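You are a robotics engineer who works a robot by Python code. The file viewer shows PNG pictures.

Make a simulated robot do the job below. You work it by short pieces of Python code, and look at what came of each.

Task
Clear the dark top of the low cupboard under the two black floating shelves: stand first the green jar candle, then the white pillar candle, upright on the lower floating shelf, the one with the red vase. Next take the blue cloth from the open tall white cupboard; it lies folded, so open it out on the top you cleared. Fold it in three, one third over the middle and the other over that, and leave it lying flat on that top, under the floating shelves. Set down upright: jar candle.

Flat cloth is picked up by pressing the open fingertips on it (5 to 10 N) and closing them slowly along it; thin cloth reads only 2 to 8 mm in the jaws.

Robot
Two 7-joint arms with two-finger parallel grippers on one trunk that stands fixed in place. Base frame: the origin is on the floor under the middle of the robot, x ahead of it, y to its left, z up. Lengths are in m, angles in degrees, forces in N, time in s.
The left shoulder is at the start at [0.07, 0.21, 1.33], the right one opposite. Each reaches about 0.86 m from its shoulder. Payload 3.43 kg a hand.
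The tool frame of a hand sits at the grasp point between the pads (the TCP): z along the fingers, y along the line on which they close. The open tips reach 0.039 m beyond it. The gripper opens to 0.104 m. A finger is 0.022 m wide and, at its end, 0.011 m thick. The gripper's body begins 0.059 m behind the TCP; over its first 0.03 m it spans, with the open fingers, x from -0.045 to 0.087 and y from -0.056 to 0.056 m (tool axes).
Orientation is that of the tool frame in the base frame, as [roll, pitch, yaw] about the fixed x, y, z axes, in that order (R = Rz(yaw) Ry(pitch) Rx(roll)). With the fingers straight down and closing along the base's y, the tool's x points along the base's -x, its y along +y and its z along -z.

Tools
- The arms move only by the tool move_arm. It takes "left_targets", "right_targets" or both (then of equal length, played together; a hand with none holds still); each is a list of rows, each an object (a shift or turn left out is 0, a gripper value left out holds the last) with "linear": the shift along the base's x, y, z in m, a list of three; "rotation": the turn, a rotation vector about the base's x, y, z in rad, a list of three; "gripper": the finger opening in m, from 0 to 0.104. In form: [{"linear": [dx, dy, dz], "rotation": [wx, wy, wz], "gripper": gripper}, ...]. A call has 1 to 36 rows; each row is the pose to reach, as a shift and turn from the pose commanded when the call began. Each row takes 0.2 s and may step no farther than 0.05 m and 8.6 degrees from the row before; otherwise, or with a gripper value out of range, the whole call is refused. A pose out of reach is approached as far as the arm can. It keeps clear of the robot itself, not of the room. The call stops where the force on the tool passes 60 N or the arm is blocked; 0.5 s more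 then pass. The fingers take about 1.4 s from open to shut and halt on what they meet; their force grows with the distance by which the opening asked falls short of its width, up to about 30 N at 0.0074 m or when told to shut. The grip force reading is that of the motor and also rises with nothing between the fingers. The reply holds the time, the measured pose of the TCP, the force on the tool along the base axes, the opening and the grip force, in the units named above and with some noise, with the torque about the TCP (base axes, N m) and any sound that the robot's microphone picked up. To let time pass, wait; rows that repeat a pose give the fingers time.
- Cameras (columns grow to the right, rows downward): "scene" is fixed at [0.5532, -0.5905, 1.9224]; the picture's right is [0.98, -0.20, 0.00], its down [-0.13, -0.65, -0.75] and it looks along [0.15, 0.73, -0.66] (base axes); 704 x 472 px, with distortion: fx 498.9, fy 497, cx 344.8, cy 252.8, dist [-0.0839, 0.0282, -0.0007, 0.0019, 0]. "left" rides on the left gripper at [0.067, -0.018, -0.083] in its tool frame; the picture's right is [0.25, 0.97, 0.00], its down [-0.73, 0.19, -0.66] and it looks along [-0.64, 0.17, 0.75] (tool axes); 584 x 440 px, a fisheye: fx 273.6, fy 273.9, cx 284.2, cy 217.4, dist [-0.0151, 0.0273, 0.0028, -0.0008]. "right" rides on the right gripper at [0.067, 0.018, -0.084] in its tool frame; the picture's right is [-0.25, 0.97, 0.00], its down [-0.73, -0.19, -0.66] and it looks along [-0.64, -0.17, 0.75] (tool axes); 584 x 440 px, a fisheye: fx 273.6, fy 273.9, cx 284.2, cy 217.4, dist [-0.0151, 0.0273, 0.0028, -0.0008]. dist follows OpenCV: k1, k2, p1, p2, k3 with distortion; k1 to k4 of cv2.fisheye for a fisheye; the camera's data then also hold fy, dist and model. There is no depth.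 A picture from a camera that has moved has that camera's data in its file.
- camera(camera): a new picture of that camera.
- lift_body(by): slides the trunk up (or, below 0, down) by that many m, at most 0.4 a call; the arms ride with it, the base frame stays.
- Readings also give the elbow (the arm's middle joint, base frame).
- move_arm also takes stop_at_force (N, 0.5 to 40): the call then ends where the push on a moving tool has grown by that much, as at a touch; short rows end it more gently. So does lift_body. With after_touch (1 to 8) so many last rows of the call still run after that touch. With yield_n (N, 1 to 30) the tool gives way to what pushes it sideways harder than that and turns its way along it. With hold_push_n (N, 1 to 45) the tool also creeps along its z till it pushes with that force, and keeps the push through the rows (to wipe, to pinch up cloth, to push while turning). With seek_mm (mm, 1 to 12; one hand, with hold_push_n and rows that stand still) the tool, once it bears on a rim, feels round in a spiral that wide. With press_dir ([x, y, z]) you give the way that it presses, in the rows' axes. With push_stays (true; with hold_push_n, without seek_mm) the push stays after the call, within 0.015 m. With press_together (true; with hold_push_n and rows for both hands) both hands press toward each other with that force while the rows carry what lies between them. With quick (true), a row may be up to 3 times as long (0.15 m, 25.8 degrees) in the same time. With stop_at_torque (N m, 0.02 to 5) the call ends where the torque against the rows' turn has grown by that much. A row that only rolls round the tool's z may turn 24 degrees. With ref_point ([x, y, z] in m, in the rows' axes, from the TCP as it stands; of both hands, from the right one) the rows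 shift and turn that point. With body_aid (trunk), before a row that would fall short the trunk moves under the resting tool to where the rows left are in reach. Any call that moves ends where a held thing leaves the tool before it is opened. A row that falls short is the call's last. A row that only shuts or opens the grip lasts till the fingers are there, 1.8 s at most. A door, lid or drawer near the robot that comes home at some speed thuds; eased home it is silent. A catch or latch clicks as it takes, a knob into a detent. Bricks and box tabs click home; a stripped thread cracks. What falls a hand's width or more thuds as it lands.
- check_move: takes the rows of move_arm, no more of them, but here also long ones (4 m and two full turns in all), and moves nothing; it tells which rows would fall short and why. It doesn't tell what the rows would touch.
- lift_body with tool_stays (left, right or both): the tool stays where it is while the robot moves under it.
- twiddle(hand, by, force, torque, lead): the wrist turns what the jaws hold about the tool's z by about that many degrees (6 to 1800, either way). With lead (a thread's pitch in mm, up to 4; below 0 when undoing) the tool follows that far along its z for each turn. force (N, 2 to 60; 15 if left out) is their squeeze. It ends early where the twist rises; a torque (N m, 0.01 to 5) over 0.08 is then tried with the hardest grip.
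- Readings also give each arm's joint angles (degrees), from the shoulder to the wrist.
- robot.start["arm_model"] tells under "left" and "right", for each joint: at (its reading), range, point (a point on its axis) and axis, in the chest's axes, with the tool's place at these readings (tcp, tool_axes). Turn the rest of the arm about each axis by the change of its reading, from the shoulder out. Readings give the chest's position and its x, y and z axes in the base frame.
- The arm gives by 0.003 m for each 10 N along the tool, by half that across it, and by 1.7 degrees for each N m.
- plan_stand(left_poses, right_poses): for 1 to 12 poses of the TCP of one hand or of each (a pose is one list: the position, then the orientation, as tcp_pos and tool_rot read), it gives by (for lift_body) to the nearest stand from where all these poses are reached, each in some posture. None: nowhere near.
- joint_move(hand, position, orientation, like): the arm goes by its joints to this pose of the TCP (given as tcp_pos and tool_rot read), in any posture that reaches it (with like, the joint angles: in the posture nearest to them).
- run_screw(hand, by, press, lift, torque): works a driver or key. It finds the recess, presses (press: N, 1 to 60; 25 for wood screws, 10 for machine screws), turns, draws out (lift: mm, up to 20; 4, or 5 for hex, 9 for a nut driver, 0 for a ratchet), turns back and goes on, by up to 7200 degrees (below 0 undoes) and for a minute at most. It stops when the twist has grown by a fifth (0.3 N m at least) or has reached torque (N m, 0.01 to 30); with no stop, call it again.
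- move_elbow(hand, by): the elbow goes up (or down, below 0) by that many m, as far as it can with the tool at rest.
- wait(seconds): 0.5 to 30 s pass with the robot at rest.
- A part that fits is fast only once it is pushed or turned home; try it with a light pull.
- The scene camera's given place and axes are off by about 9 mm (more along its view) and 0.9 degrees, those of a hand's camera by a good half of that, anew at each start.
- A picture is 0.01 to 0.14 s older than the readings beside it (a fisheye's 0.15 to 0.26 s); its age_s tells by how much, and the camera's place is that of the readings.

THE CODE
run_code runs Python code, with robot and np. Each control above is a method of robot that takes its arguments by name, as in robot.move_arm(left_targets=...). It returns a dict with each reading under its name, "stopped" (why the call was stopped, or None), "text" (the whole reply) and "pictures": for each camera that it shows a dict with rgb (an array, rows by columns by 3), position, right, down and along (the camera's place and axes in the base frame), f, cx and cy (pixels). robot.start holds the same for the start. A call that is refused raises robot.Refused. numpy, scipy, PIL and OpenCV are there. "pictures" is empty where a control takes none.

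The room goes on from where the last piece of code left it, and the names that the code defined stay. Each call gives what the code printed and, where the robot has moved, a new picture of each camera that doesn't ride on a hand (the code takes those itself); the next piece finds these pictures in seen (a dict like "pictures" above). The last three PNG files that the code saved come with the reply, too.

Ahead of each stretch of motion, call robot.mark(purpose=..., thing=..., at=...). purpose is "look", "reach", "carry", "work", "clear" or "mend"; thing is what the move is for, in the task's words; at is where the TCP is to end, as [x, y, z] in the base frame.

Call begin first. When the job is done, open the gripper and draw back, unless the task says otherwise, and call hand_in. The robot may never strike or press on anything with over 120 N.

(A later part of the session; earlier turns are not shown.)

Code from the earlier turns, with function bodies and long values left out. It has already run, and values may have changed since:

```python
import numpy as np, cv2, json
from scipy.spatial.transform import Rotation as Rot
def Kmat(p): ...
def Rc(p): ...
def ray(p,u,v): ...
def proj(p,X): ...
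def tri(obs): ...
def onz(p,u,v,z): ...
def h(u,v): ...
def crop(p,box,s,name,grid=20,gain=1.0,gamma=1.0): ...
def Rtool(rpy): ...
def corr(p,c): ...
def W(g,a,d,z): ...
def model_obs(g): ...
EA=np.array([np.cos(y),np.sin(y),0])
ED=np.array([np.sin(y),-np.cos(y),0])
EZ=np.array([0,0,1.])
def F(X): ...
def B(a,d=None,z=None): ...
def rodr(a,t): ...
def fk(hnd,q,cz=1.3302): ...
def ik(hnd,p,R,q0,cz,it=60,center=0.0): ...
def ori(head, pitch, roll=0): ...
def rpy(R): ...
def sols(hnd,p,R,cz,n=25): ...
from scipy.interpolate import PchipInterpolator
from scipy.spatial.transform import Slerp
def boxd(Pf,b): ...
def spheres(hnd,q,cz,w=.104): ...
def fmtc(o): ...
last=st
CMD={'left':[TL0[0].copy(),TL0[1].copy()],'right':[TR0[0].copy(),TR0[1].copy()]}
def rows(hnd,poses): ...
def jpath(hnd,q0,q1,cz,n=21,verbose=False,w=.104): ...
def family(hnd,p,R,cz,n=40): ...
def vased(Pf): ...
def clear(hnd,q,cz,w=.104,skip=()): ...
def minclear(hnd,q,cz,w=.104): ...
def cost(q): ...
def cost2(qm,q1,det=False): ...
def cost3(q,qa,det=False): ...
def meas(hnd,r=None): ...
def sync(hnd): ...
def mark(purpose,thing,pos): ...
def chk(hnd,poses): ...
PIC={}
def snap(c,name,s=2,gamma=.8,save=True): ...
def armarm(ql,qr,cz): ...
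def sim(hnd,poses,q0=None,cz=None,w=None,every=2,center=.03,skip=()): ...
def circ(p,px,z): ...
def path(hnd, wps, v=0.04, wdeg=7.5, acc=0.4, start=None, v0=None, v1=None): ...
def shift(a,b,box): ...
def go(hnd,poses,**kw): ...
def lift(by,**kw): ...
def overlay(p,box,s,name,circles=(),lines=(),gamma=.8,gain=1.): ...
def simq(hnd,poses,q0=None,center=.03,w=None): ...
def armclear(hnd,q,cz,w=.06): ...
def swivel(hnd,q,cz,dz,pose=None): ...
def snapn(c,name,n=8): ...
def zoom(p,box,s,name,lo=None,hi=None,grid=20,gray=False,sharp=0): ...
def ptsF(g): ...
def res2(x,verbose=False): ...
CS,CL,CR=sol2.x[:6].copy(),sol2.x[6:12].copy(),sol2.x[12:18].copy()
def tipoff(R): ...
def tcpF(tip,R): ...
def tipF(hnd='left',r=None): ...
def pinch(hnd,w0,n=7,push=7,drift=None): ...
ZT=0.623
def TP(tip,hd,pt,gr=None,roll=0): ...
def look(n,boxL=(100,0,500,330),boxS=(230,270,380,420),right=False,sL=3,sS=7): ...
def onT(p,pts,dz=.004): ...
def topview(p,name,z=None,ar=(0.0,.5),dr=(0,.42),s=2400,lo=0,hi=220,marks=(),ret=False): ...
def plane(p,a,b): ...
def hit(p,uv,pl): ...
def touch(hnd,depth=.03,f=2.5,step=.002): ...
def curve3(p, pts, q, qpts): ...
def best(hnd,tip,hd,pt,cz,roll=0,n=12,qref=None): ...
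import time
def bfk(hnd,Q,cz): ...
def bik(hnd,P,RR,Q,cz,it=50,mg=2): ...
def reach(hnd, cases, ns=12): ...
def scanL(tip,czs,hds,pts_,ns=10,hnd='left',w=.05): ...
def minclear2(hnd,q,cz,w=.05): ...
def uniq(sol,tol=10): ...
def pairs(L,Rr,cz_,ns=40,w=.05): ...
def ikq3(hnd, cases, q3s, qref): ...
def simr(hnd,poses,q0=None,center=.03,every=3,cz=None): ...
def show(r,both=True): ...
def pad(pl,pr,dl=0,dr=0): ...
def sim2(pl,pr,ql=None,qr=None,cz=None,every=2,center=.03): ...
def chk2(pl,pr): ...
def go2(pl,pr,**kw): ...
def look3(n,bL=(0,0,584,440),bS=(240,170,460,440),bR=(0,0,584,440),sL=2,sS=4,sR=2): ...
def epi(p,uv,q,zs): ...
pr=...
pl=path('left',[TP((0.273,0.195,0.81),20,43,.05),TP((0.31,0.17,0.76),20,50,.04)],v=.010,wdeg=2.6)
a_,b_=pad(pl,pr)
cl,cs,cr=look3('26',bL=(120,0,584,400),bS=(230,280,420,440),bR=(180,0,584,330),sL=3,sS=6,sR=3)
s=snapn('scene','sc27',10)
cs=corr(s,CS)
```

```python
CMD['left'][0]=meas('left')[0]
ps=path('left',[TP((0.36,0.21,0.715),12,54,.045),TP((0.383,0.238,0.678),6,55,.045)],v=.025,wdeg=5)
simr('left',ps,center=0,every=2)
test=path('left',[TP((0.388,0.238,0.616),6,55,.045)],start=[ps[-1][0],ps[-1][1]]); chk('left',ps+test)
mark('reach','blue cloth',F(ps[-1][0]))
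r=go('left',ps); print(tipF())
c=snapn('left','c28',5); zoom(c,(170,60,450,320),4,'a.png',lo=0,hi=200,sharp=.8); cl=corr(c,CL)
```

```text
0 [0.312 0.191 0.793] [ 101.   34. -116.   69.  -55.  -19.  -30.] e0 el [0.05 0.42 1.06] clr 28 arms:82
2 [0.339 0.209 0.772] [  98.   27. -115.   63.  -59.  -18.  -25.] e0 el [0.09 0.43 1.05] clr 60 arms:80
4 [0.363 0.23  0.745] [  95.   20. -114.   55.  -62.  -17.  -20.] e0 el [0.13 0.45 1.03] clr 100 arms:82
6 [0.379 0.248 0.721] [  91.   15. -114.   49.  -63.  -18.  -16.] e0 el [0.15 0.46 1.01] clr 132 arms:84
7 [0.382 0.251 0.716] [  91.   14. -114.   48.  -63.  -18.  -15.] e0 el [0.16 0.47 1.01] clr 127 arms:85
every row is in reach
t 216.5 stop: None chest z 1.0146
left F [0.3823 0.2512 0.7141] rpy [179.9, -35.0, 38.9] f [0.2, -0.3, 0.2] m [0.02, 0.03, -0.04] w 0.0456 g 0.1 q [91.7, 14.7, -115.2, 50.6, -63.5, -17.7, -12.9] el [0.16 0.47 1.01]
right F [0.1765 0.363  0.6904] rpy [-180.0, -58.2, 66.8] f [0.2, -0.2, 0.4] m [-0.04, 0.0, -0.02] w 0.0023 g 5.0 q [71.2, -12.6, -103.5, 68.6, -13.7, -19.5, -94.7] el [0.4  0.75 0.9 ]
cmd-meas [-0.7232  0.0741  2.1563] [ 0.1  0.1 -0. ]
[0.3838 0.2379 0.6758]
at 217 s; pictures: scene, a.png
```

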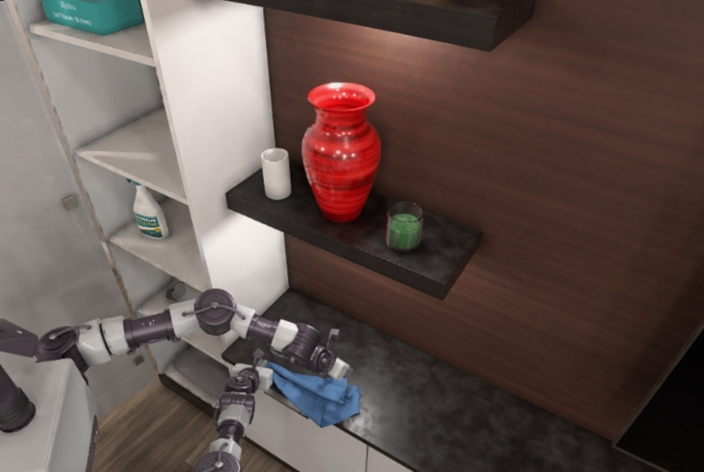

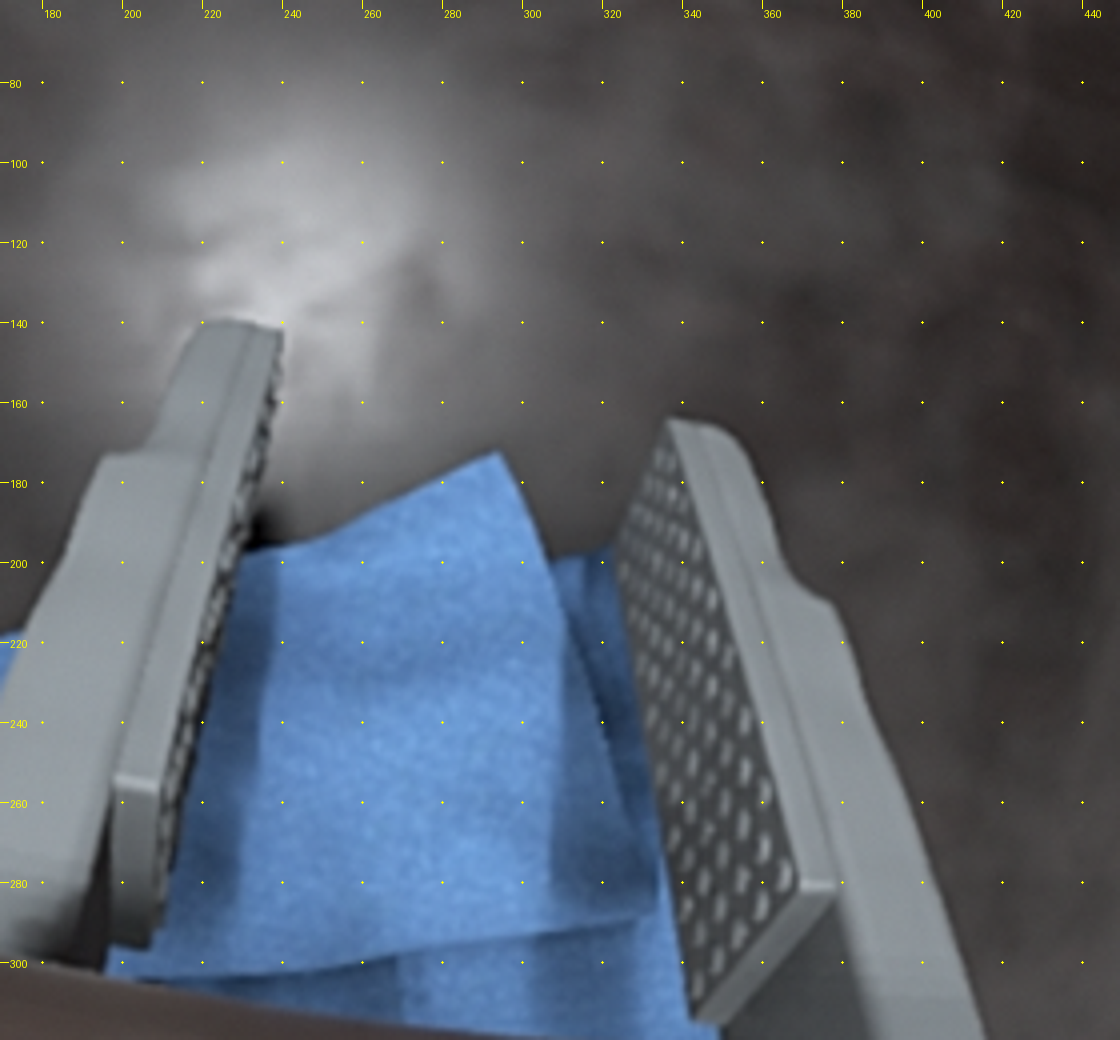

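```python
X,res=tri([(cl,294,172),(cs,347.3,377.3)]); print('C1',F(X),res)
X,res=tri([(cl,333,288),(cs,342.5,402.5)]); print('fold end',F(X),res)
X,res=tri([(cl,307,200),(cs,346.3,385)]); print('notch',F(X),res)
cl0=corr(PIC['c26'],CL)
X,res=tri([(cl0,425,284),(cs,359.3,411.5)]); print('tip',F(X),res)
X,res=tri([(cl0,385,230),(cs,356.5,385.5)]); print('far fold',F(X),res)
for dz in(.004,.012,.02): print(dz,onT(cl,[(294,172),(307,200),(322,197),(250,194),(230,197),(170,218),(311,217)],dz).tolist())
topview(cl,'a.png',z=ZT+.012,ar=(.32,.46),dr=(.19,.31),s=7000,hi=200)
```

```text
C1 [0.3982 0.2286 0.6425] [array([ 2.7, -2.3]), array([-0.8,  0.2])]
fold end [0.4351 0.3096 0.6434] [array([ 1. , -0.7]), array([-0.3,  0. ])]
notch [0.4094 0.2481 0.6356] [array([ 0.5, -0.4]), array([-0.2,  0. ])]
tip [0.4903 0.3074 0.6403] [array([ 0.9, -1.1]), array([-0.6,  0.2])]
far fold [0.4376 0.2323 0.6372] [array([-0.6,  0.9]), array([ 0.4, -0.2])]
0.004 [[0.399, 0.229], [0.411, 0.249], [0.422, 0.245], [0.369, 0.248], [0.355, 0.252], [0.312, 0.27], [0.416, 0.261]]
0.012 [[0.398, 0.23], [0.409, 0.248], [0.42, 0.245], [0.369, 0.248], [0.356, 0.251], [0.314, 0.269], [0.413, 0.26]]
0.02 [[0.396, 0.23], [0.407, 0.248], [0.418, 0.245], [0.369, 0.248], [0.356, 0.251], [0.316, 0.268], [0.411, 0.259]]
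at 217 s; pictures: a.png
```

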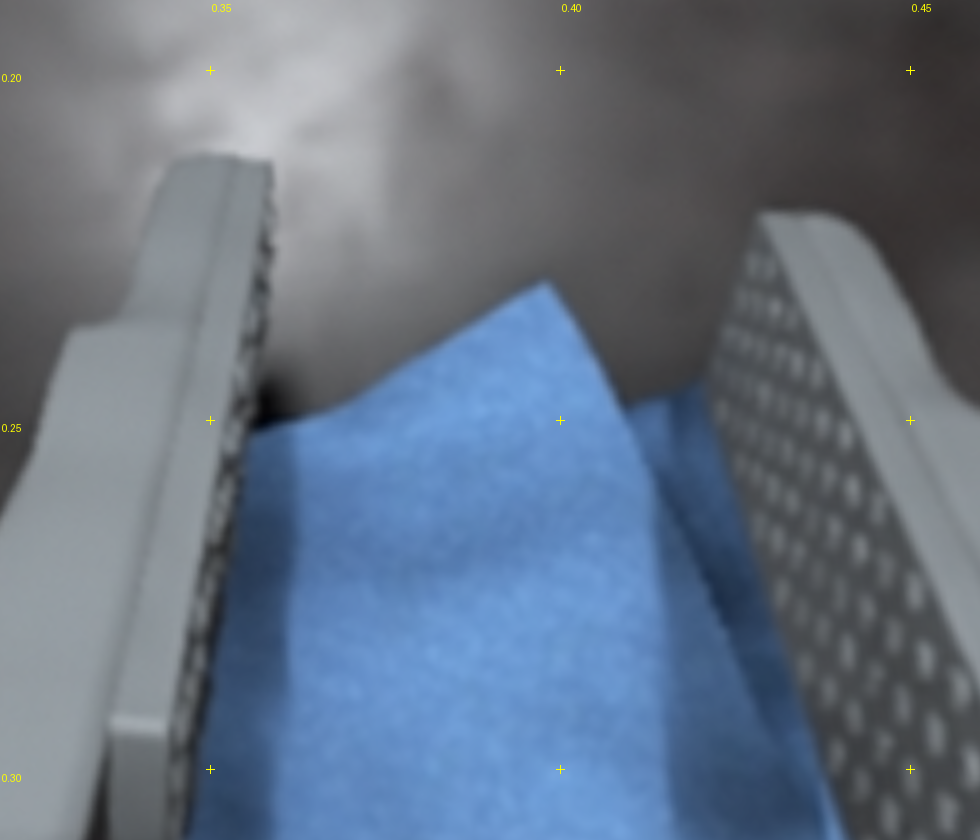

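```python
t,R=meas('left'); w=last['left_width']
for s_ in(-1,1):
    for x in(-.011,.011):
        print(s_,x,proj(cl,t+R@[x,s_*w/2,.039]).round(1),proj(PIC['c28'],t+R@[x,s_*w/2,.039]).round(1))
# pad corners seen, on the pad plane
for s_,uvs in((1,[(337,163),(322.5,196),(369,281),(343,312)]),(-1,[(240,142),(209,257)])):
    for uv in uvs:
        o,d=ray(cl,*uv); ol=R.T@(o-t); dl=R.T@d
        for sg in (1,-1):
            k=(sg*w/2-ol[1])/dl[1]
            if k>0: print(uv,((ol+k*dl)*1000).round(1))
CMD['left'][0]=meas('left')[0]
for hd,pt in [(-15,55),(-12,55),(-15,50),(-10,58)]:
    ps=path('left',[TP((0.384,0.252,0.65),hd,pt,.033),TP((0.384,0.253,0.618),hd,pt,.033)],v=.015)
    print(hd,pt); simr('left',ps,center=0,every=99); chk('left',ps)
```

```text
-1 -0.011 [[239.6 172.1]] [[238.4 173.8]]
-1 0.011 [[247.  135.3]] [[245.8 136.9]]
1 -0.011 [[320.7 189.2]] [[320.1 191.4]]
1 0.011 [[334.4 155.7]] [[334.  157.9]]
(337, 163) [11.1 22.8 31.2]
(322.5, 196) [-10.5  22.8  32. ]
(369, 281) [  9.7  22.8 -37.8]
(343, 312) [-10.1  22.8 -37.6]
(240, 142) [ 35.  -22.8 -18.5]
(209, 257) [ 34.6 -22.8 -58. ]
-15 55
0 [0.383 0.254 0.712] [  90.   12. -115.   45.  -64.  -16.  -12.] e0 el [0.17 0.48 1.  ] clr 123 arms:79
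6 [0.387 0.266 0.656] [  83.   -5. -145.   23.  -62.   10.   12.] e13 el [0.23 0.55 0.95] clr 68 arms:2
every row is in reach
-12 55
0 [0.383 0.254 0.711] [  90.   12. -115.   45.  -64.  -17.  -12.] e0 el [0.17 0.48 1.  ] clr 122 arms:79
6 [0.387 0.266 0.656] [  80.   -7. -145.   14.  -61.   12.    5.] e5 el [0.24 0.56 0.93] clr 68 arms:-14
every row is in reach
-15 50
0 [0.384 0.255 0.711] [  90.   12. -115.   46.  -64.  -17.  -12.] e0 el [0.17 0.48 1.  ] clr 122 arms:78
6 [0.388 0.269 0.655] [ 76.  -4. -79.   4. -52. -48. -38.] e0 el [0.23 0.55 0.93] clr 61 arms:-31
every row is in reach
-10 58
0 [0.383 0.254 0.711] [  90.   12. -115.   45.  -64.  -16.  -13.] e0 el [0.17 0.48 1.  ] clr 122 arms:79
6 [0.386 0.264 0.657] [  81.   -5. -145.   15.  -60.   15.    3.] e3 el [0.23 0.55 0.94] clr 71 arms:-6
every row is in reach
at 217 s; pictures: scene
```

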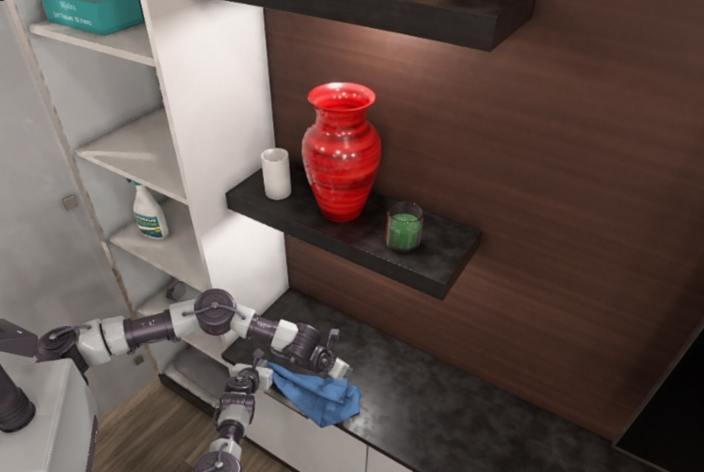

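```python
qL=np.array(last['left_joint angles']); qR=np.array(last['right_joint angles'])
for cz_ in (1.0146,.985,.96):
    qr,e=ik('right',*CMD['right'],qR,cz_); ql0,e=ik('left',*CMD['left'],qL,cz_)
    txt=[]
    for hd in (-15,-10,-5):
        for pt in (42,48,54):
            t,R,_=TP((0.384,0.250,0.617),hd,pt); q=ql0.copy()
            ps=path('left',[(t,R,None)],v=.015)
            for p,R_,g_ in ps: q,e=ik('left',p,R_,q,cz_)
            txt.append(f"{hd}/{pt}: e{e*1000:.0f} q4 {q[3]:.0f} q5 {q[4]:.0f} arms {armarm(q,qr,cz_)*1000:.0f}")
    print(cz_,qr.round(0)); print('\n'.join(txt))
```

```text
1.0146 [  71.  -13. -103.   66.  -14.  -18.  -95.]
-15/42: e0 q4 4 q5 -51 arms -48
-15/48: e0 q4 4 q5 -51 arms -35
-15/54: e14 q4 21 q5 -62 arms -4
-10/42: e0 q4 19 q5 -64 arms -26
-10/48: e0 q4 12 q5 -63 arms -28
-10/54: e0 q4 5 q5 -58 arms -21
-5/42: e0 q4 36 q5 -64 arms -2
-5/48: e0 q4 33 q5 -63 arms 13
-5/54: e0 q4 26 q5 -63 arms 17
0.985 [  74.  -12. -101.   70.  -17.  -19.  -92.]
-15/42: e0 q4 4 q5 -61 arms -62
-15/48: e0 q4 4 q5 -60 arms -46
-15/54: e7 q4 19 q5 -65 arms -15
-10/42: e0 q4 28 q5 -69 arms -19
-10/48: e0 q4 25 q5 -68 arms -7
-10/54: e0 q4 14 q5 -67 arms -21
-5/42: e0 q4 41 q5 -67 arms -4
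-5/48: e0 q4 39 q5 -67 arms 12
-5/54: e0 q4 33 q5 -66 arms 13
0.96 [ 77. -12. -99.  72. -20. -20. -90.]
-15/42: e0 q4 6 q5 -69 arms -73
-15/48: e0 q4 4 q5 -66 arms -58
-15/54: e3 q4 15 q5 -67 arms -34
-10/42: e0 q4 33 q5 -72 arms -20
-10/48: e0 q4 30 q5 -71 arms -12
-10/54: e0 q4 23 q5 -70 arms -12
-5/42: e0 q4 45 q5 -70 arms -6
-5/48: e0 q4 42 q5 -70 arms 8
-5/54: e0 q4 37 q5 -69 arms 9
at 217 s; pictures: none, as the robot has not moved
```

```python
CMD['left'][0]=meas('left')[0]
ps=path('left',[TP((0.375,0.2375,0.648),8,51,.036),TP((0.374,0.2375,0.622),8,51,.036)],v=.016)
sl=path('left',[TP((0.356,0.195,0.617),8,51,.036)],v=.012,start=[ps[-1][0],ps[-1][1]])
simr('left',ps+sl,center=0,every=3)
mark('reach','blue cloth',F(ps[-1][0]))
r=go('left',ps); print(tipF())
c=snapn('left','c29',4); zoom(c,(200,100,400,280),5,'a.png',lo=0,hi=200,sharp=.8)
```

```text
0 [0.38  0.252 0.709] [  91.   14. -116.   50.  -62.  -18.  -13.] e0 el [0.16 0.47 1.01] clr 120 arms:77
3 [0.372 0.253 0.672] [  87.   16. -118.   54.  -57.  -24.  -12.] e0 el [0.15 0.46 0.98] clr 80 arms:45
6 [0.37  0.249 0.659] [  86.   16. -119.   52.  -55.  -24.  -13.] e0 el [0.15 0.46 0.98] clr 66 arms:41
9 [0.358 0.221 0.655] [  85.   17. -120.   47.  -51.  -20.  -18.] e0 el [0.14 0.46 0.97] clr 63 arms:43
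11 [0.354 0.211 0.654] [  85.   17. -120.   44.  -50.  -19.  -20.] e0 el [0.14 0.46 0.97] clr 61 arms:39
t 218.1 stop: None chest z 1.0146
left F [0.3718 0.2529 0.6619] rpy [-179.9, -39.0, 37.2] f [0.3, 0.3, 0.0] m [0.04, -0.02, -0.03] w 0.0363 g 0.0 q [86.6, 16.4, -117.5, 54.6, -56.7, -25.4, -11.6] el [0.14 0.46 0.98]
right F [0.1765 0.3629 0.6904] rpy [-180.0, -58.2, 66.8] f [0.8, 0.2, -0.1] m [-0.06, 0.01, 0.0] w 0.0023 g 5.0 q [71.2, -12.6, -103.5, 68.6, -13.7, -19.5, -94.7] el [0.4  0.75 0.9 ]
cmd-meas [-0.0218  0.4703 -2.6688] [-0.1 -0.  -0.4]
[0.3739 0.237  0.6247]
at 218 s; pictures: scene, a.png
```

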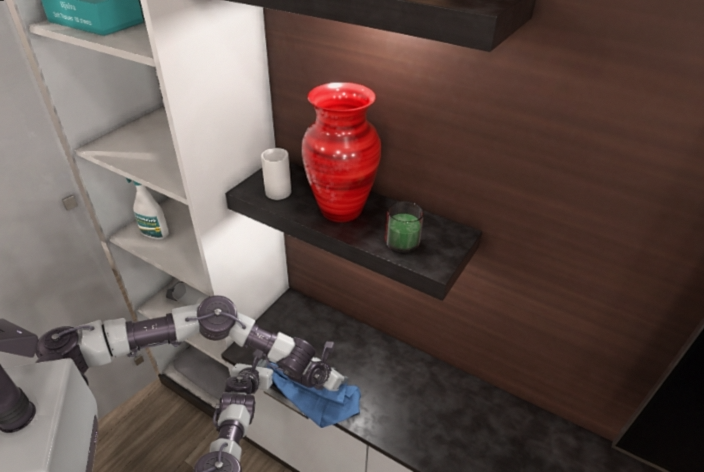

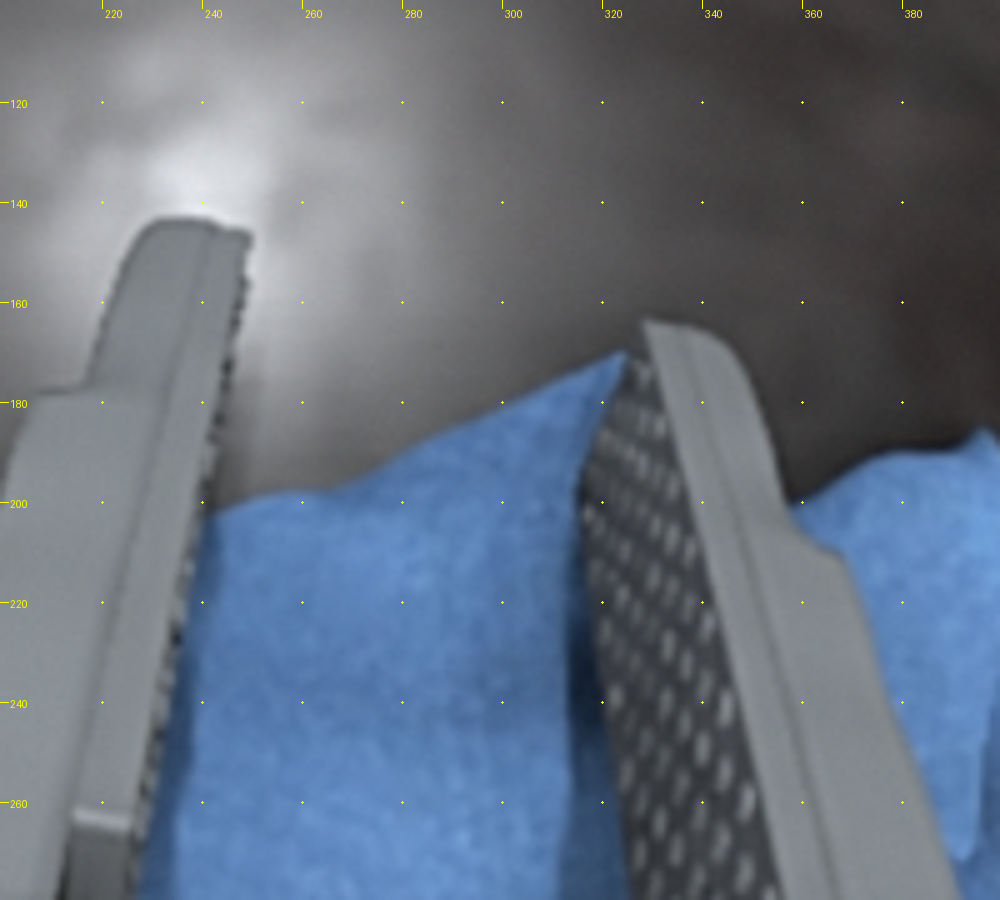

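```python
CMD['left'][0]=meas('left')[0]
r=touch('left',.016,3.0,.002); print(tipF())
p0,R0=CMD['left']; dv=-0.018*EA-0.043*ED
mark('work','blue cloth',F(p0+dv))
r=go('left',[(p0+dv*s_,R0,None) for s_ in (0.03,.12,.28,.46,.64,.82,.95,1)],hold_push_n=4,press_dir=[0,0,-1]); print(tipF())
c=snapn('left','c30',4); zoom(c,(170,100,450,320),4,'a.png',lo=0,hi=200,sharp=.8); cl=corr(c,CL)
```

```text
t 219.5 stop: stopped in row 4 (left hand): the force on the tool changed by as much as was asked; the commanded pose now lies on the row's line, as far along as the tool got chest z 1.0146
left F [0.3714 0.2527 0.6575] rpy [-180.0, -39.0, 37.2] f [-0.1, 0.9, 2.6] m [0.02, -0.01, -0.02] w 0.0361 g 0.1 q [86.0, 16.1, -117.6, 53.9, -56.2, -25.3, -11.9] el [0.15 0.46 0.97]
right F [0.1763 0.363  0.6904] rpy [-180.0, -58.2, 66.8] f [-0.5, -0.1, 0.4] m [-0.01, 0.0, -0.04] w 0.0023 g 5.7 q [71.1, -12.6, -103.5, 68.5, -13.7, -19.5, -94.7] el [0.4  0.75 0.9 ]
cmd-meas [0. 0. 0.] [-0.  -0.  -0.4]
[0.3735 0.2369 0.6203]
t 221.4 stop: None chest z 1.0145
left F [0.3549 0.211  0.6577] rpy [179.6, -39.2, 37.5] f [-0.7, -1.3, 3.5] m [-0.04, -0.06, -0.03] w 0.0361 g 0.1 q [85.2, 17.8, -118.9, 46.7, -51.0, -20.5, -19.1] el [0.14 0.46 0.97]
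right F [0.1763 0.3633 0.6907] rpy [-180.0, -58.3, 66.8] f [0.2, -0.5, 0.1] m [-0.01, 0.03, 0.02] w 0.0023 g 5.5 q [71.1, -12.6, -103.5, 68.5, -13.7, -19.5, -94.7] el [0.4  0.75 0.9 ]
cmd-meas [0. 0. 0.] [ 0.1  0.3 -0.4]
[0.3572 0.195  0.6205]
at 222 s; pictures: scene, a.png
```

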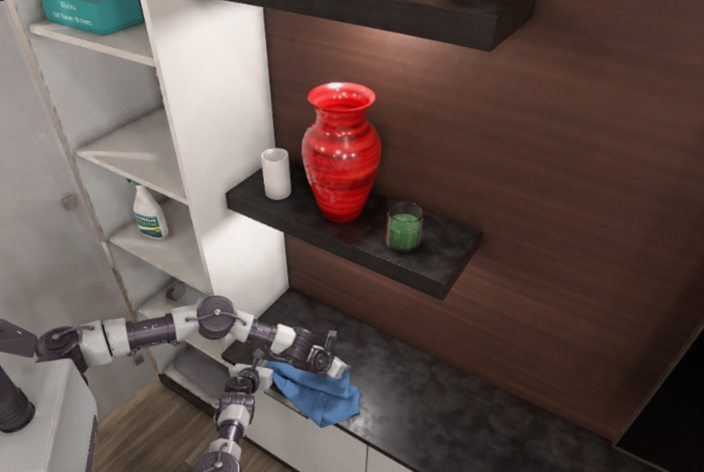

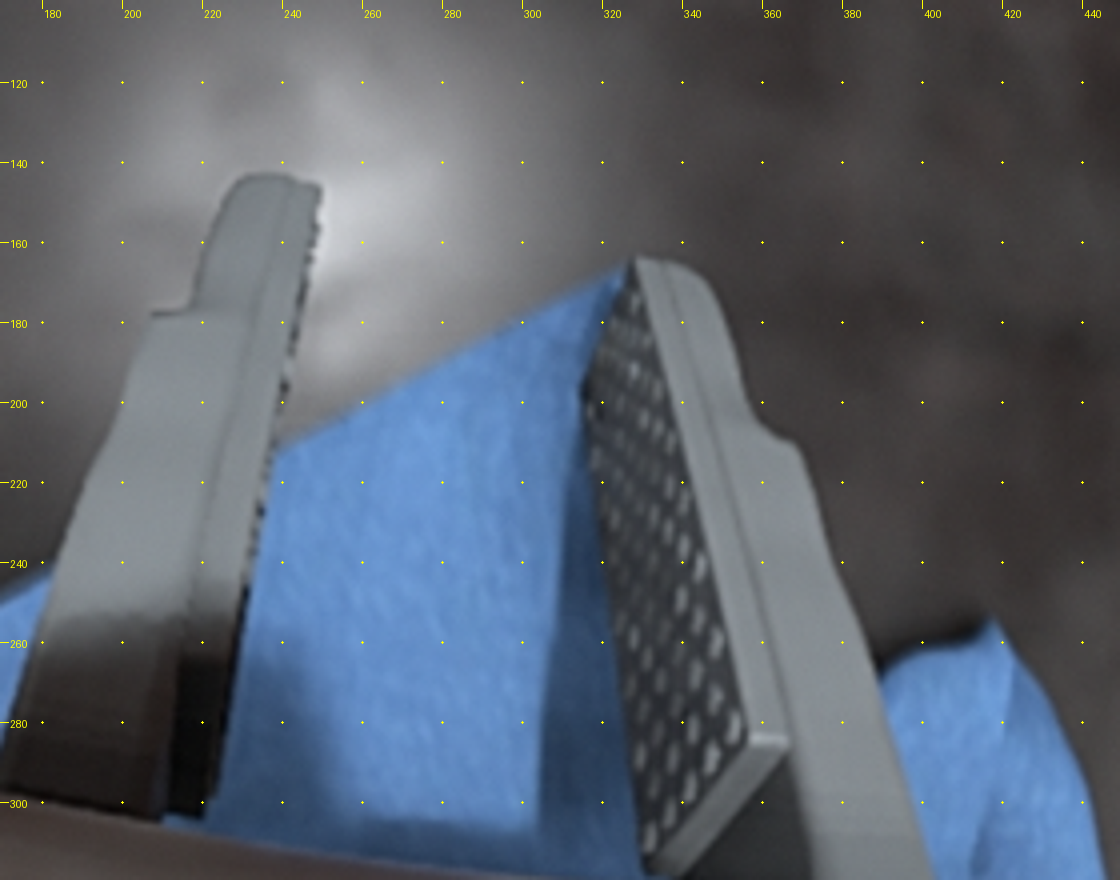

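```python
print(onT(cl,[(327,164),(238,213),(170,250),(390,266),(315,198)],.002))
ps=path('left',[TP((0.362,0.199,0.632),8,51,.036),TP((0.371,0.209,0.631),8,51,.033),TP((0.373,0.2105,0.623),8,51,.033)],v=.008)
ps=[(p,R,.036 if i<2 else .033) for i,(p,R,g) in enumerate(ps)]
mark('reach','blue cloth',F(ps[-1][0]))
r=go('left',ps); print(tipF())
c=snapn('left','c31',4); zoom(c,(170,100,450,320),4,'a.png',lo=0,hi=200,sharp=.8); cl=corr(c,CL)
```

```text
[[0.38  0.184]
 [0.334 0.213]
 [0.299 0.234]
 [0.425 0.24 ]
 [0.374 0.203]]
t 223.6 stop: None chest z 1.0142
left F [0.3704 0.2242 0.6585] rpy [-179.7, -39.3, 36.7] f [0.2, -0.1, -0.1] m [0.0, 0.01, 0.02] w 0.0336 g 0.0 q [85.1, 15.5, -118.2, 46.2, -52.8, -21.5, -18.1] el [0.15 0.46 0.97]
right F [0.1764 0.363  0.6904] rpy [-180.0, -58.2, 66.8] f [0.4, 0.1, 0.3] m [0.05, 0.02, 0.01] w 0.0023 g 5.7 q [71.2, -12.6, -103.5, 68.6, -13.7, -19.5, -94.7] el [0.4  0.75 0.9 ]
cmd-meas [0.4061 2.104  1.7312] [-0.4  0.1 -0.1]
[0.3725 0.2082 0.6214]
at 224 s; pictures: scene, a.png
```

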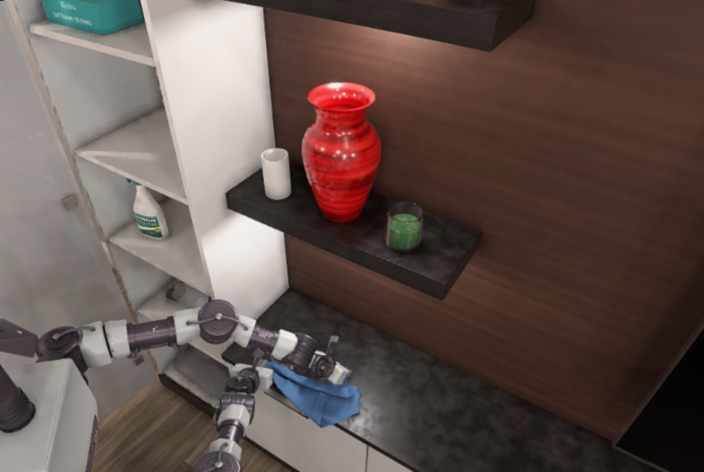

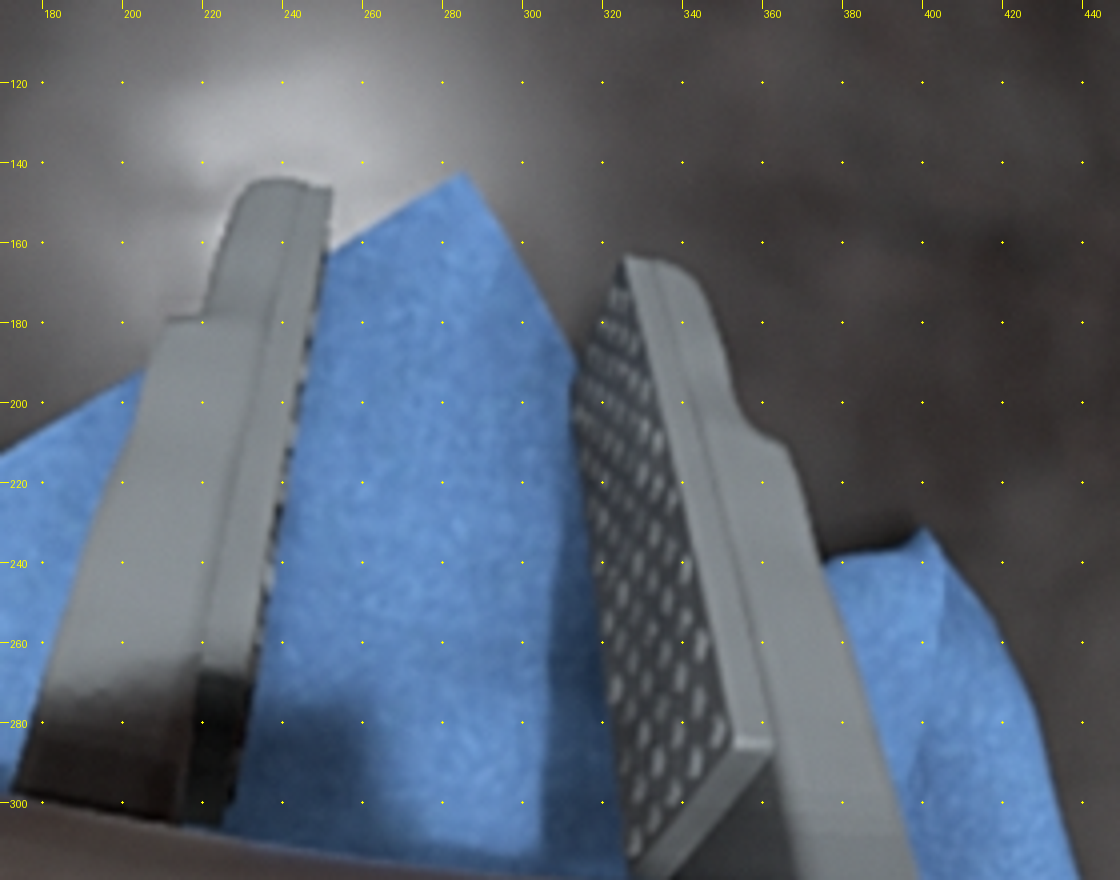

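```python
CMD['left'][0]=meas('left')[0]; p0,R0=CMD['left']
mark('reach','blue cloth',F(p0-EZ*.003))
p1=p0+ED*.0015-EA*.001
rowsP=[(p1,R0,None)]*4+[(p1,R0,w) for w in (.016,0.0)]
r=go('left',rowsP,hold_push_n=7,press_dir=[0,0,-1]); print(tipF())
c=snapn('left','c32',4); zoom(c,(170,100,450,320),4,'a.png',lo=0,hi=200,sharp=.8); cl=corr(c,CL)
```

```text
t 230.8 stop: None chest z 1.0153
left F [0.3683 0.2264 0.6521] rpy [179.9, -39.6, 37.2] f [1.3, 0.0, 6.5] m [0.02, -0.06, 0.02] w 0.0024 g 30.2 q [84.4, 15.7, -118.1, 46.7, -52.2, -22.4, -17.7] el [0.15 0.47 0.97]
right F [0.1765 0.3633 0.6907] rpy [-180.0, -58.3, 66.8] f [1.2, 0.1, 0.0] m [-0.01, 0.01, 0.0] w 0.0023 g 6.0 q [71.1, -12.6, -103.5, 68.4, -13.7, -19.4, -94.7] el [0.4  0.75 0.9 ]
['left_mean force: [0.63, 0.0, 6.44]', 'right_mean force: [0.06, -0.07, 0.05]']
cmd-meas [0. 0. 0.] [-0.3  0.5 -0.3]
[0.3705 0.2101 0.615 ]
at 231 s; pictures: scene, a.png
```

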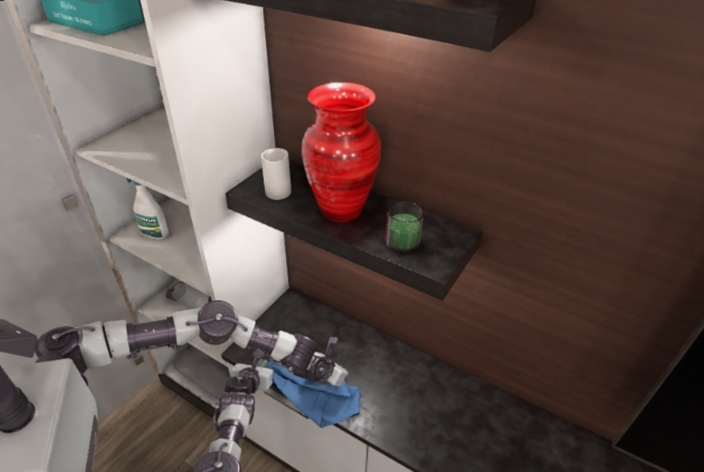

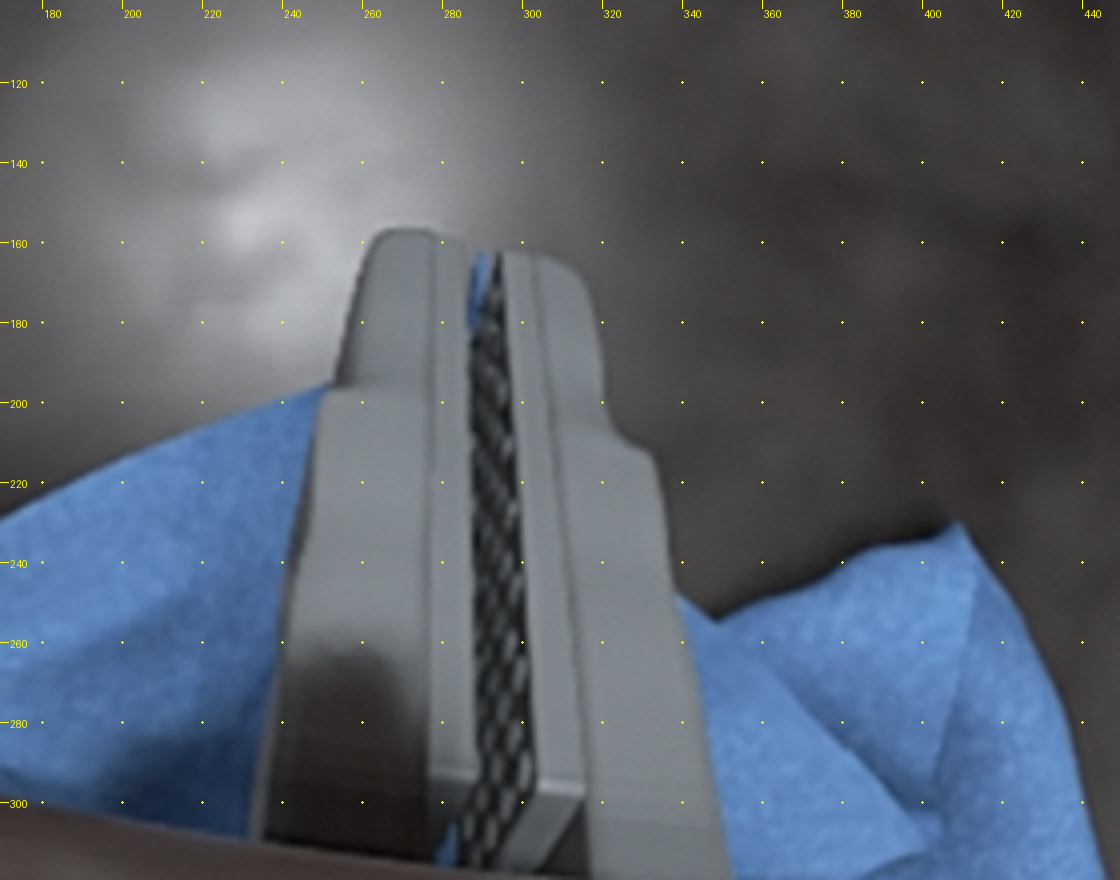

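```python
def path2(wl,wr,v=.03,wdeg=6,acc=.3,start=None,v0=None,v1=None):
    # both hands through matching waypoints, in step
    S=start or {h_:CMD[h_] for h_ in('left','right')}; D={}
    for hnd,wps in(('left',wl),('right',wr)):
        ps=[S[hnd][0]];Rs=[S[hnd][1]];gs=[last[hnd+'_width']];anyg=False
        for w in wps:
            ps.append(B(w[0]));Rs.append(w[1])
            if w[2] is not None: gs.append(w[2]); anyg=True
            else: gs.append(gs[-1])
        D[hnd]=(np.array(ps),Rot.from_matrix(Rs),gs,anyg)
    def cost(P,RR): return np.maximum(np.linalg.norm(np.diff(P,axis=0),axis=1)/v,np.degrees((RR[1:]*RR[:-1].inv()).magnitude())/wdeg)
    c=np.r_[0,np.cumsum(np.maximum(np.maximum(cost(*D['left'][:2]),cost(*D['right'][:2])),1e-3))]
    fp={h_:PchipInterpolator(c,F(D[h_][0])) for h_ in D}; sl={h_:Slerp(c,D[h_][1]) for h_ in D}; s=np.linspace(0,c[-1],800)
    cc=np.r_[0,np.cumsum(np.maximum(np.maximum(*[cost(fp[h_](s),sl[h_](s)) for h_ in D]),1e-9))]
    N=1
    while True:
        i=np.arange(N); wt=np.minimum(1,np.minimum((v0 or 0)+acc*(i+1),(v1 or 0)+acc*.8*(N-i)))
        if wt.sum()>=cc[-1]-1e-6: break
        N+=1
    si=np.clip(np.interp(np.cumsum(wt)/wt.sum()*cc[-1],cc,s),0,c[-1])
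    return [[(B(fp[h_](x)),sl[h_](x).as_matrix(),float(np.clip(np.interp(x,c,D[h_][2]),0,.104)) if D[h_][3] else None) for x in si] for h_ in('left','right')]
def gp(p): return F(p[0]+p[1]@[-.006,0,.028])   # where the cloth sits in the jaws
def seps(pl,pr): return np.array([np.linalg.norm(gp(a)-gp(b)) for a,b in zip(pl,pr)]).round(3)
def endof(pl,pr): return {'left':[pl[-1][0],pl[-1][1]],'right':[pr[-1][0],pr[-1][1]]}
CMD['right'][0]=meas('right')[0]
print('now',seps([CMD['left']],[CMD['right']]))
wl=[TP((0.372,0.205,0.66),10,49),TP((0.385,0.15,0.78),20,38),TP((0.425,0.105,0.88),30,25),TP((0.45,0.09,0.925),33,19)]
wr=[TP((0.19,0.34,0.665),-20,32),TP((0.275,0.345,0.735),-12,31),TP((0.40,0.335,0.86),-4,30),TP((0.45,0.325,0.925),-2,30)]
pl,pr=path2(wl,wr,v=.028); print(len(pl),seps(pl,pr)); ql,qr=sim2(pl,pr,center=0,every=2)
wl2=[TP((0.37,0.085,0.885),24,24),TP((0.25,0.08,0.76),5,36),TP((0.14,0.075,0.632),-12,44)]
wr2=[TP((0.37,0.325,0.885),-8,28),TP((0.25,0.32,0.76),-18,27),TP((0.14,0.315,0.632),-24,28)]
pl2,pr2=path2(wl2,wr2,v=.026,start=endof(pl,pr)); print(len(pl2),seps(pl2,pr2)); sim2(pl2,pr2,ql,qr,center=0,every=2)
```

```text
now [0.244]
19 [0.24  0.233 0.225 0.221 0.221 0.223 0.227 0.228 0.229 0.229 0.229 0.229 0.23  0.231 0.233 0.234 0.234 0.235 0.235]
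0 L [0.371 0.21  0.623] [  85.   15. -118.   46.  -52.  -21.  -19.] e0 c67 R [0.17  0.338 0.661] [  71.  -13. -103.   68.  -14.  -19.  -95.] e0 c85 arms 44
2 L [0.372 0.204 0.663] [  89.   18. -118.   53.  -54.  -23.  -18.] e0 c104 R [0.192 0.34  0.666] [  72.  -10. -103.   70.  -14.  -20.  -94.] e0 c91 arms 33
4 L [0.376 0.185 0.714] [  95.   22. -119.   59.  -52.  -25.  -21.] e0 c89 R [0.224 0.343 0.687] [  74.   -6. -101.   74.  -16.  -23.  -91.] e0 c112 arms 22
6 L [0.382 0.159 0.763] [  99.   24. -121.   60.  -48.  -25.  -27.] e0 c73 R [0.26  0.345 0.721] [ 77.  -2. -98.  78. -20. -25. -88.] e0 c146 arms 26
8 L [0.391 0.139 0.803] [ 102.   26. -122.   61.  -43.  -25.  -32.] e0 c63 R [0.3   0.344 0.758] [ 81.   1. -95.  80. -24. -25. -84.] e0 c181 arms 35
10 L [0.402 0.125 0.834] [ 104.   27. -123.   60.  -38.  -25.  -37.] e0 c59 R [0.339 0.342 0.795] [ 85.   4. -92.  80. -28. -23. -82.] e0 c216 arms 42
12 L [0.416 0.112 0.861] [ 105.   27. -124.   59.  -33.  -24.  -41.] e0 c56 R [0.376 0.338 0.834] [ 88.   6. -90.  78. -31. -20. -80.] e0 c207 arms 57
14 L [0.43  0.101 0.89 ] [ 105.   26. -125.   56.  -28.  -22.  -44.] e0 c45 R [0.412 0.333 0.874] [ 92.   7. -88.  75. -35. -16. -78.] e0 c182 arms 64
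16 L [0.444 0.093 0.915] [ 106.   25. -126.   53.  -24.  -21.  -46.] e0 c37 R [0.439 0.328 0.91 ] [ 96.   7. -87.  70. -38. -12. -78.] e0 c162 arms 57
18 L [0.45  0.09  0.925] [ 106.   25. -126.   51.  -23.  -20.  -47.] e0 c34 R [0.45  0.325 0.925] [ 97.   6. -86.  67. -39.  -9. -79.] e0 c154 arms 54
worst clrL clrR arms eL eR [34. 85. 22.  0.  0.]
20 [0.235 0.236 0.238 0.239 0.24  0.241 0.242 0.242 0.242 0.241 0.241 0.241 0.242 0.242 0.242 0.242 0.242 0.242 0.242 0.242]
0 L [0.443 0.09  0.922] [ 106.   25. -126.   53.  -23.  -21.  -47.] e0 c34 R [0.443 0.325 0.922] [ 97.   6. -86.  68. -38. -10. -79.] e0 c155 arms 54
2 L [0.408 0.087 0.907] [ 107.   29. -126.   59.  -27.  -25.  -44.] e0 c35 R [0.408 0.325 0.907] [ 95.   6. -86.  72. -36. -13. -78.] e0 c162 arms 53
4 L [0.365 0.085 0.881] [ 107.   32. -125.   63.  -33.  -29.  -40.] e0 c31 R [0.365 0.325 0.881] [ 92.   4. -88.  76. -32. -16. -80.] e0 c175 arms 56
6 L [0.327 0.083 0.848] [ 105.   34. -125.   65.  -38.  -31.  -35.] e0 c24 R [0.327 0.324 0.848] [ 88.   2. -90.  78. -29. -18. -82.] e0 c192 arms 62
8 L [0.293 0.081 0.81 ] [ 103.   35. -124.   64.  -42.  -31.  -30.] e0 c20 R [0.293 0.322 0.81 ] [ 84.  -0. -92.  77. -24. -18. -86.] e0 c215 arms 49
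10 L [0.261 0.08  0.772] [  99.   36. -123.   62.  -46.  -31.  -27.] e0 c18 R [0.261 0.321 0.772] [ 80.  -3. -95.  75. -19. -18. -90.] e0 c182 arms 41
12 L [0.228 0.079 0.735] [  96.   36. -122.   60.  -48.  -31.  -23.] e0 c16 R [0.228 0.319 0.735] [ 76.  -7. -98.  72. -15. -17. -94.] e0 c144 arms 39
14 L [0.195 0.077 0.697] [  92.   37. -122.   57.  -48.  -30.  -20.] e0 c16 R [0.195 0.318 0.697] [  72.  -11. -101.   67.  -12.  -16.  -97.] e0 c107 arms 41
16 L [0.163 0.076 0.66 ] [  88.   37. -121.   52.  -48.  -28.  -18.] e0 c18 R [0.163 0.316 0.66 ] [  68.  -15. -104.   60.   -8.  -14.  -99.] e0 c70 arms 46
18 L [0.144 0.075 0.637] [  85.   36. -121.   47.  -48.  -26.  -17.] e0 c21 R [0.144 0.315 0.637] [  65.  -18. -105.   55.   -7.  -11. -101.] e0 c47 arms 50
19 L [0.14  0.075 0.632] [  84.   36. -121.   46.  -48.  -25.  -17.] e0 c21 R [0.14  0.315 0.632] [  65.  -19. -106.   54.   -6.  -11. -101.] e0 c43 arms 51
worst clrL clrR arms eL eR [16. 43. 39.  0.  0.]
at 231 s; pictures: none, as the robot has not moved
```

```python
chk2(pl,pr)
robot.mark(purpose='work',thing='blue cloth',at=[float(x) for x in pl[-1][0]])
r=go2(pl,pr)
robot.camera(camera='scene'); time.sleep(2.5)
cl,cs,cr=look3('33',bS=(280,240,440,430),sS=6)
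```

```text
every row is in reach
t 235.7 stop: None chest z 1.0139
left F [0.4326 0.1179 0.9447] rpy [-179.7, -71.1, 11.7] f [-1.0, -0.5, -0.9] m [-0.02, 0.02, 0.03] w 0.0024 g 29.9 q [105.4, 26.2, -123.0, 53.5, -23.4, -22.6, -49.6] el [0.09 0.44 1.09]
right F [0.4508 0.353  0.9542] rpy [-179.8, -60.2, 46.9] f [-0.3, 0.4, 0.1] m [-0.01, -0.01, 0.04] w 0.0023 g 5.3 q [97.4, 6.8, -85.0, 68.5, -39.4, -10.4, -78.6] el [0.51 0.81 1.06]
left tip [0.4507 0.0899 0.9217] cmd-meas [-0.8  0.   3.4]
right tip [0.4496 0.3246 0.9253] cmd-meas [ 0.2  0.3 -0.2]
at 236 s; pictures: scene, a.png, b.png, c.png
```

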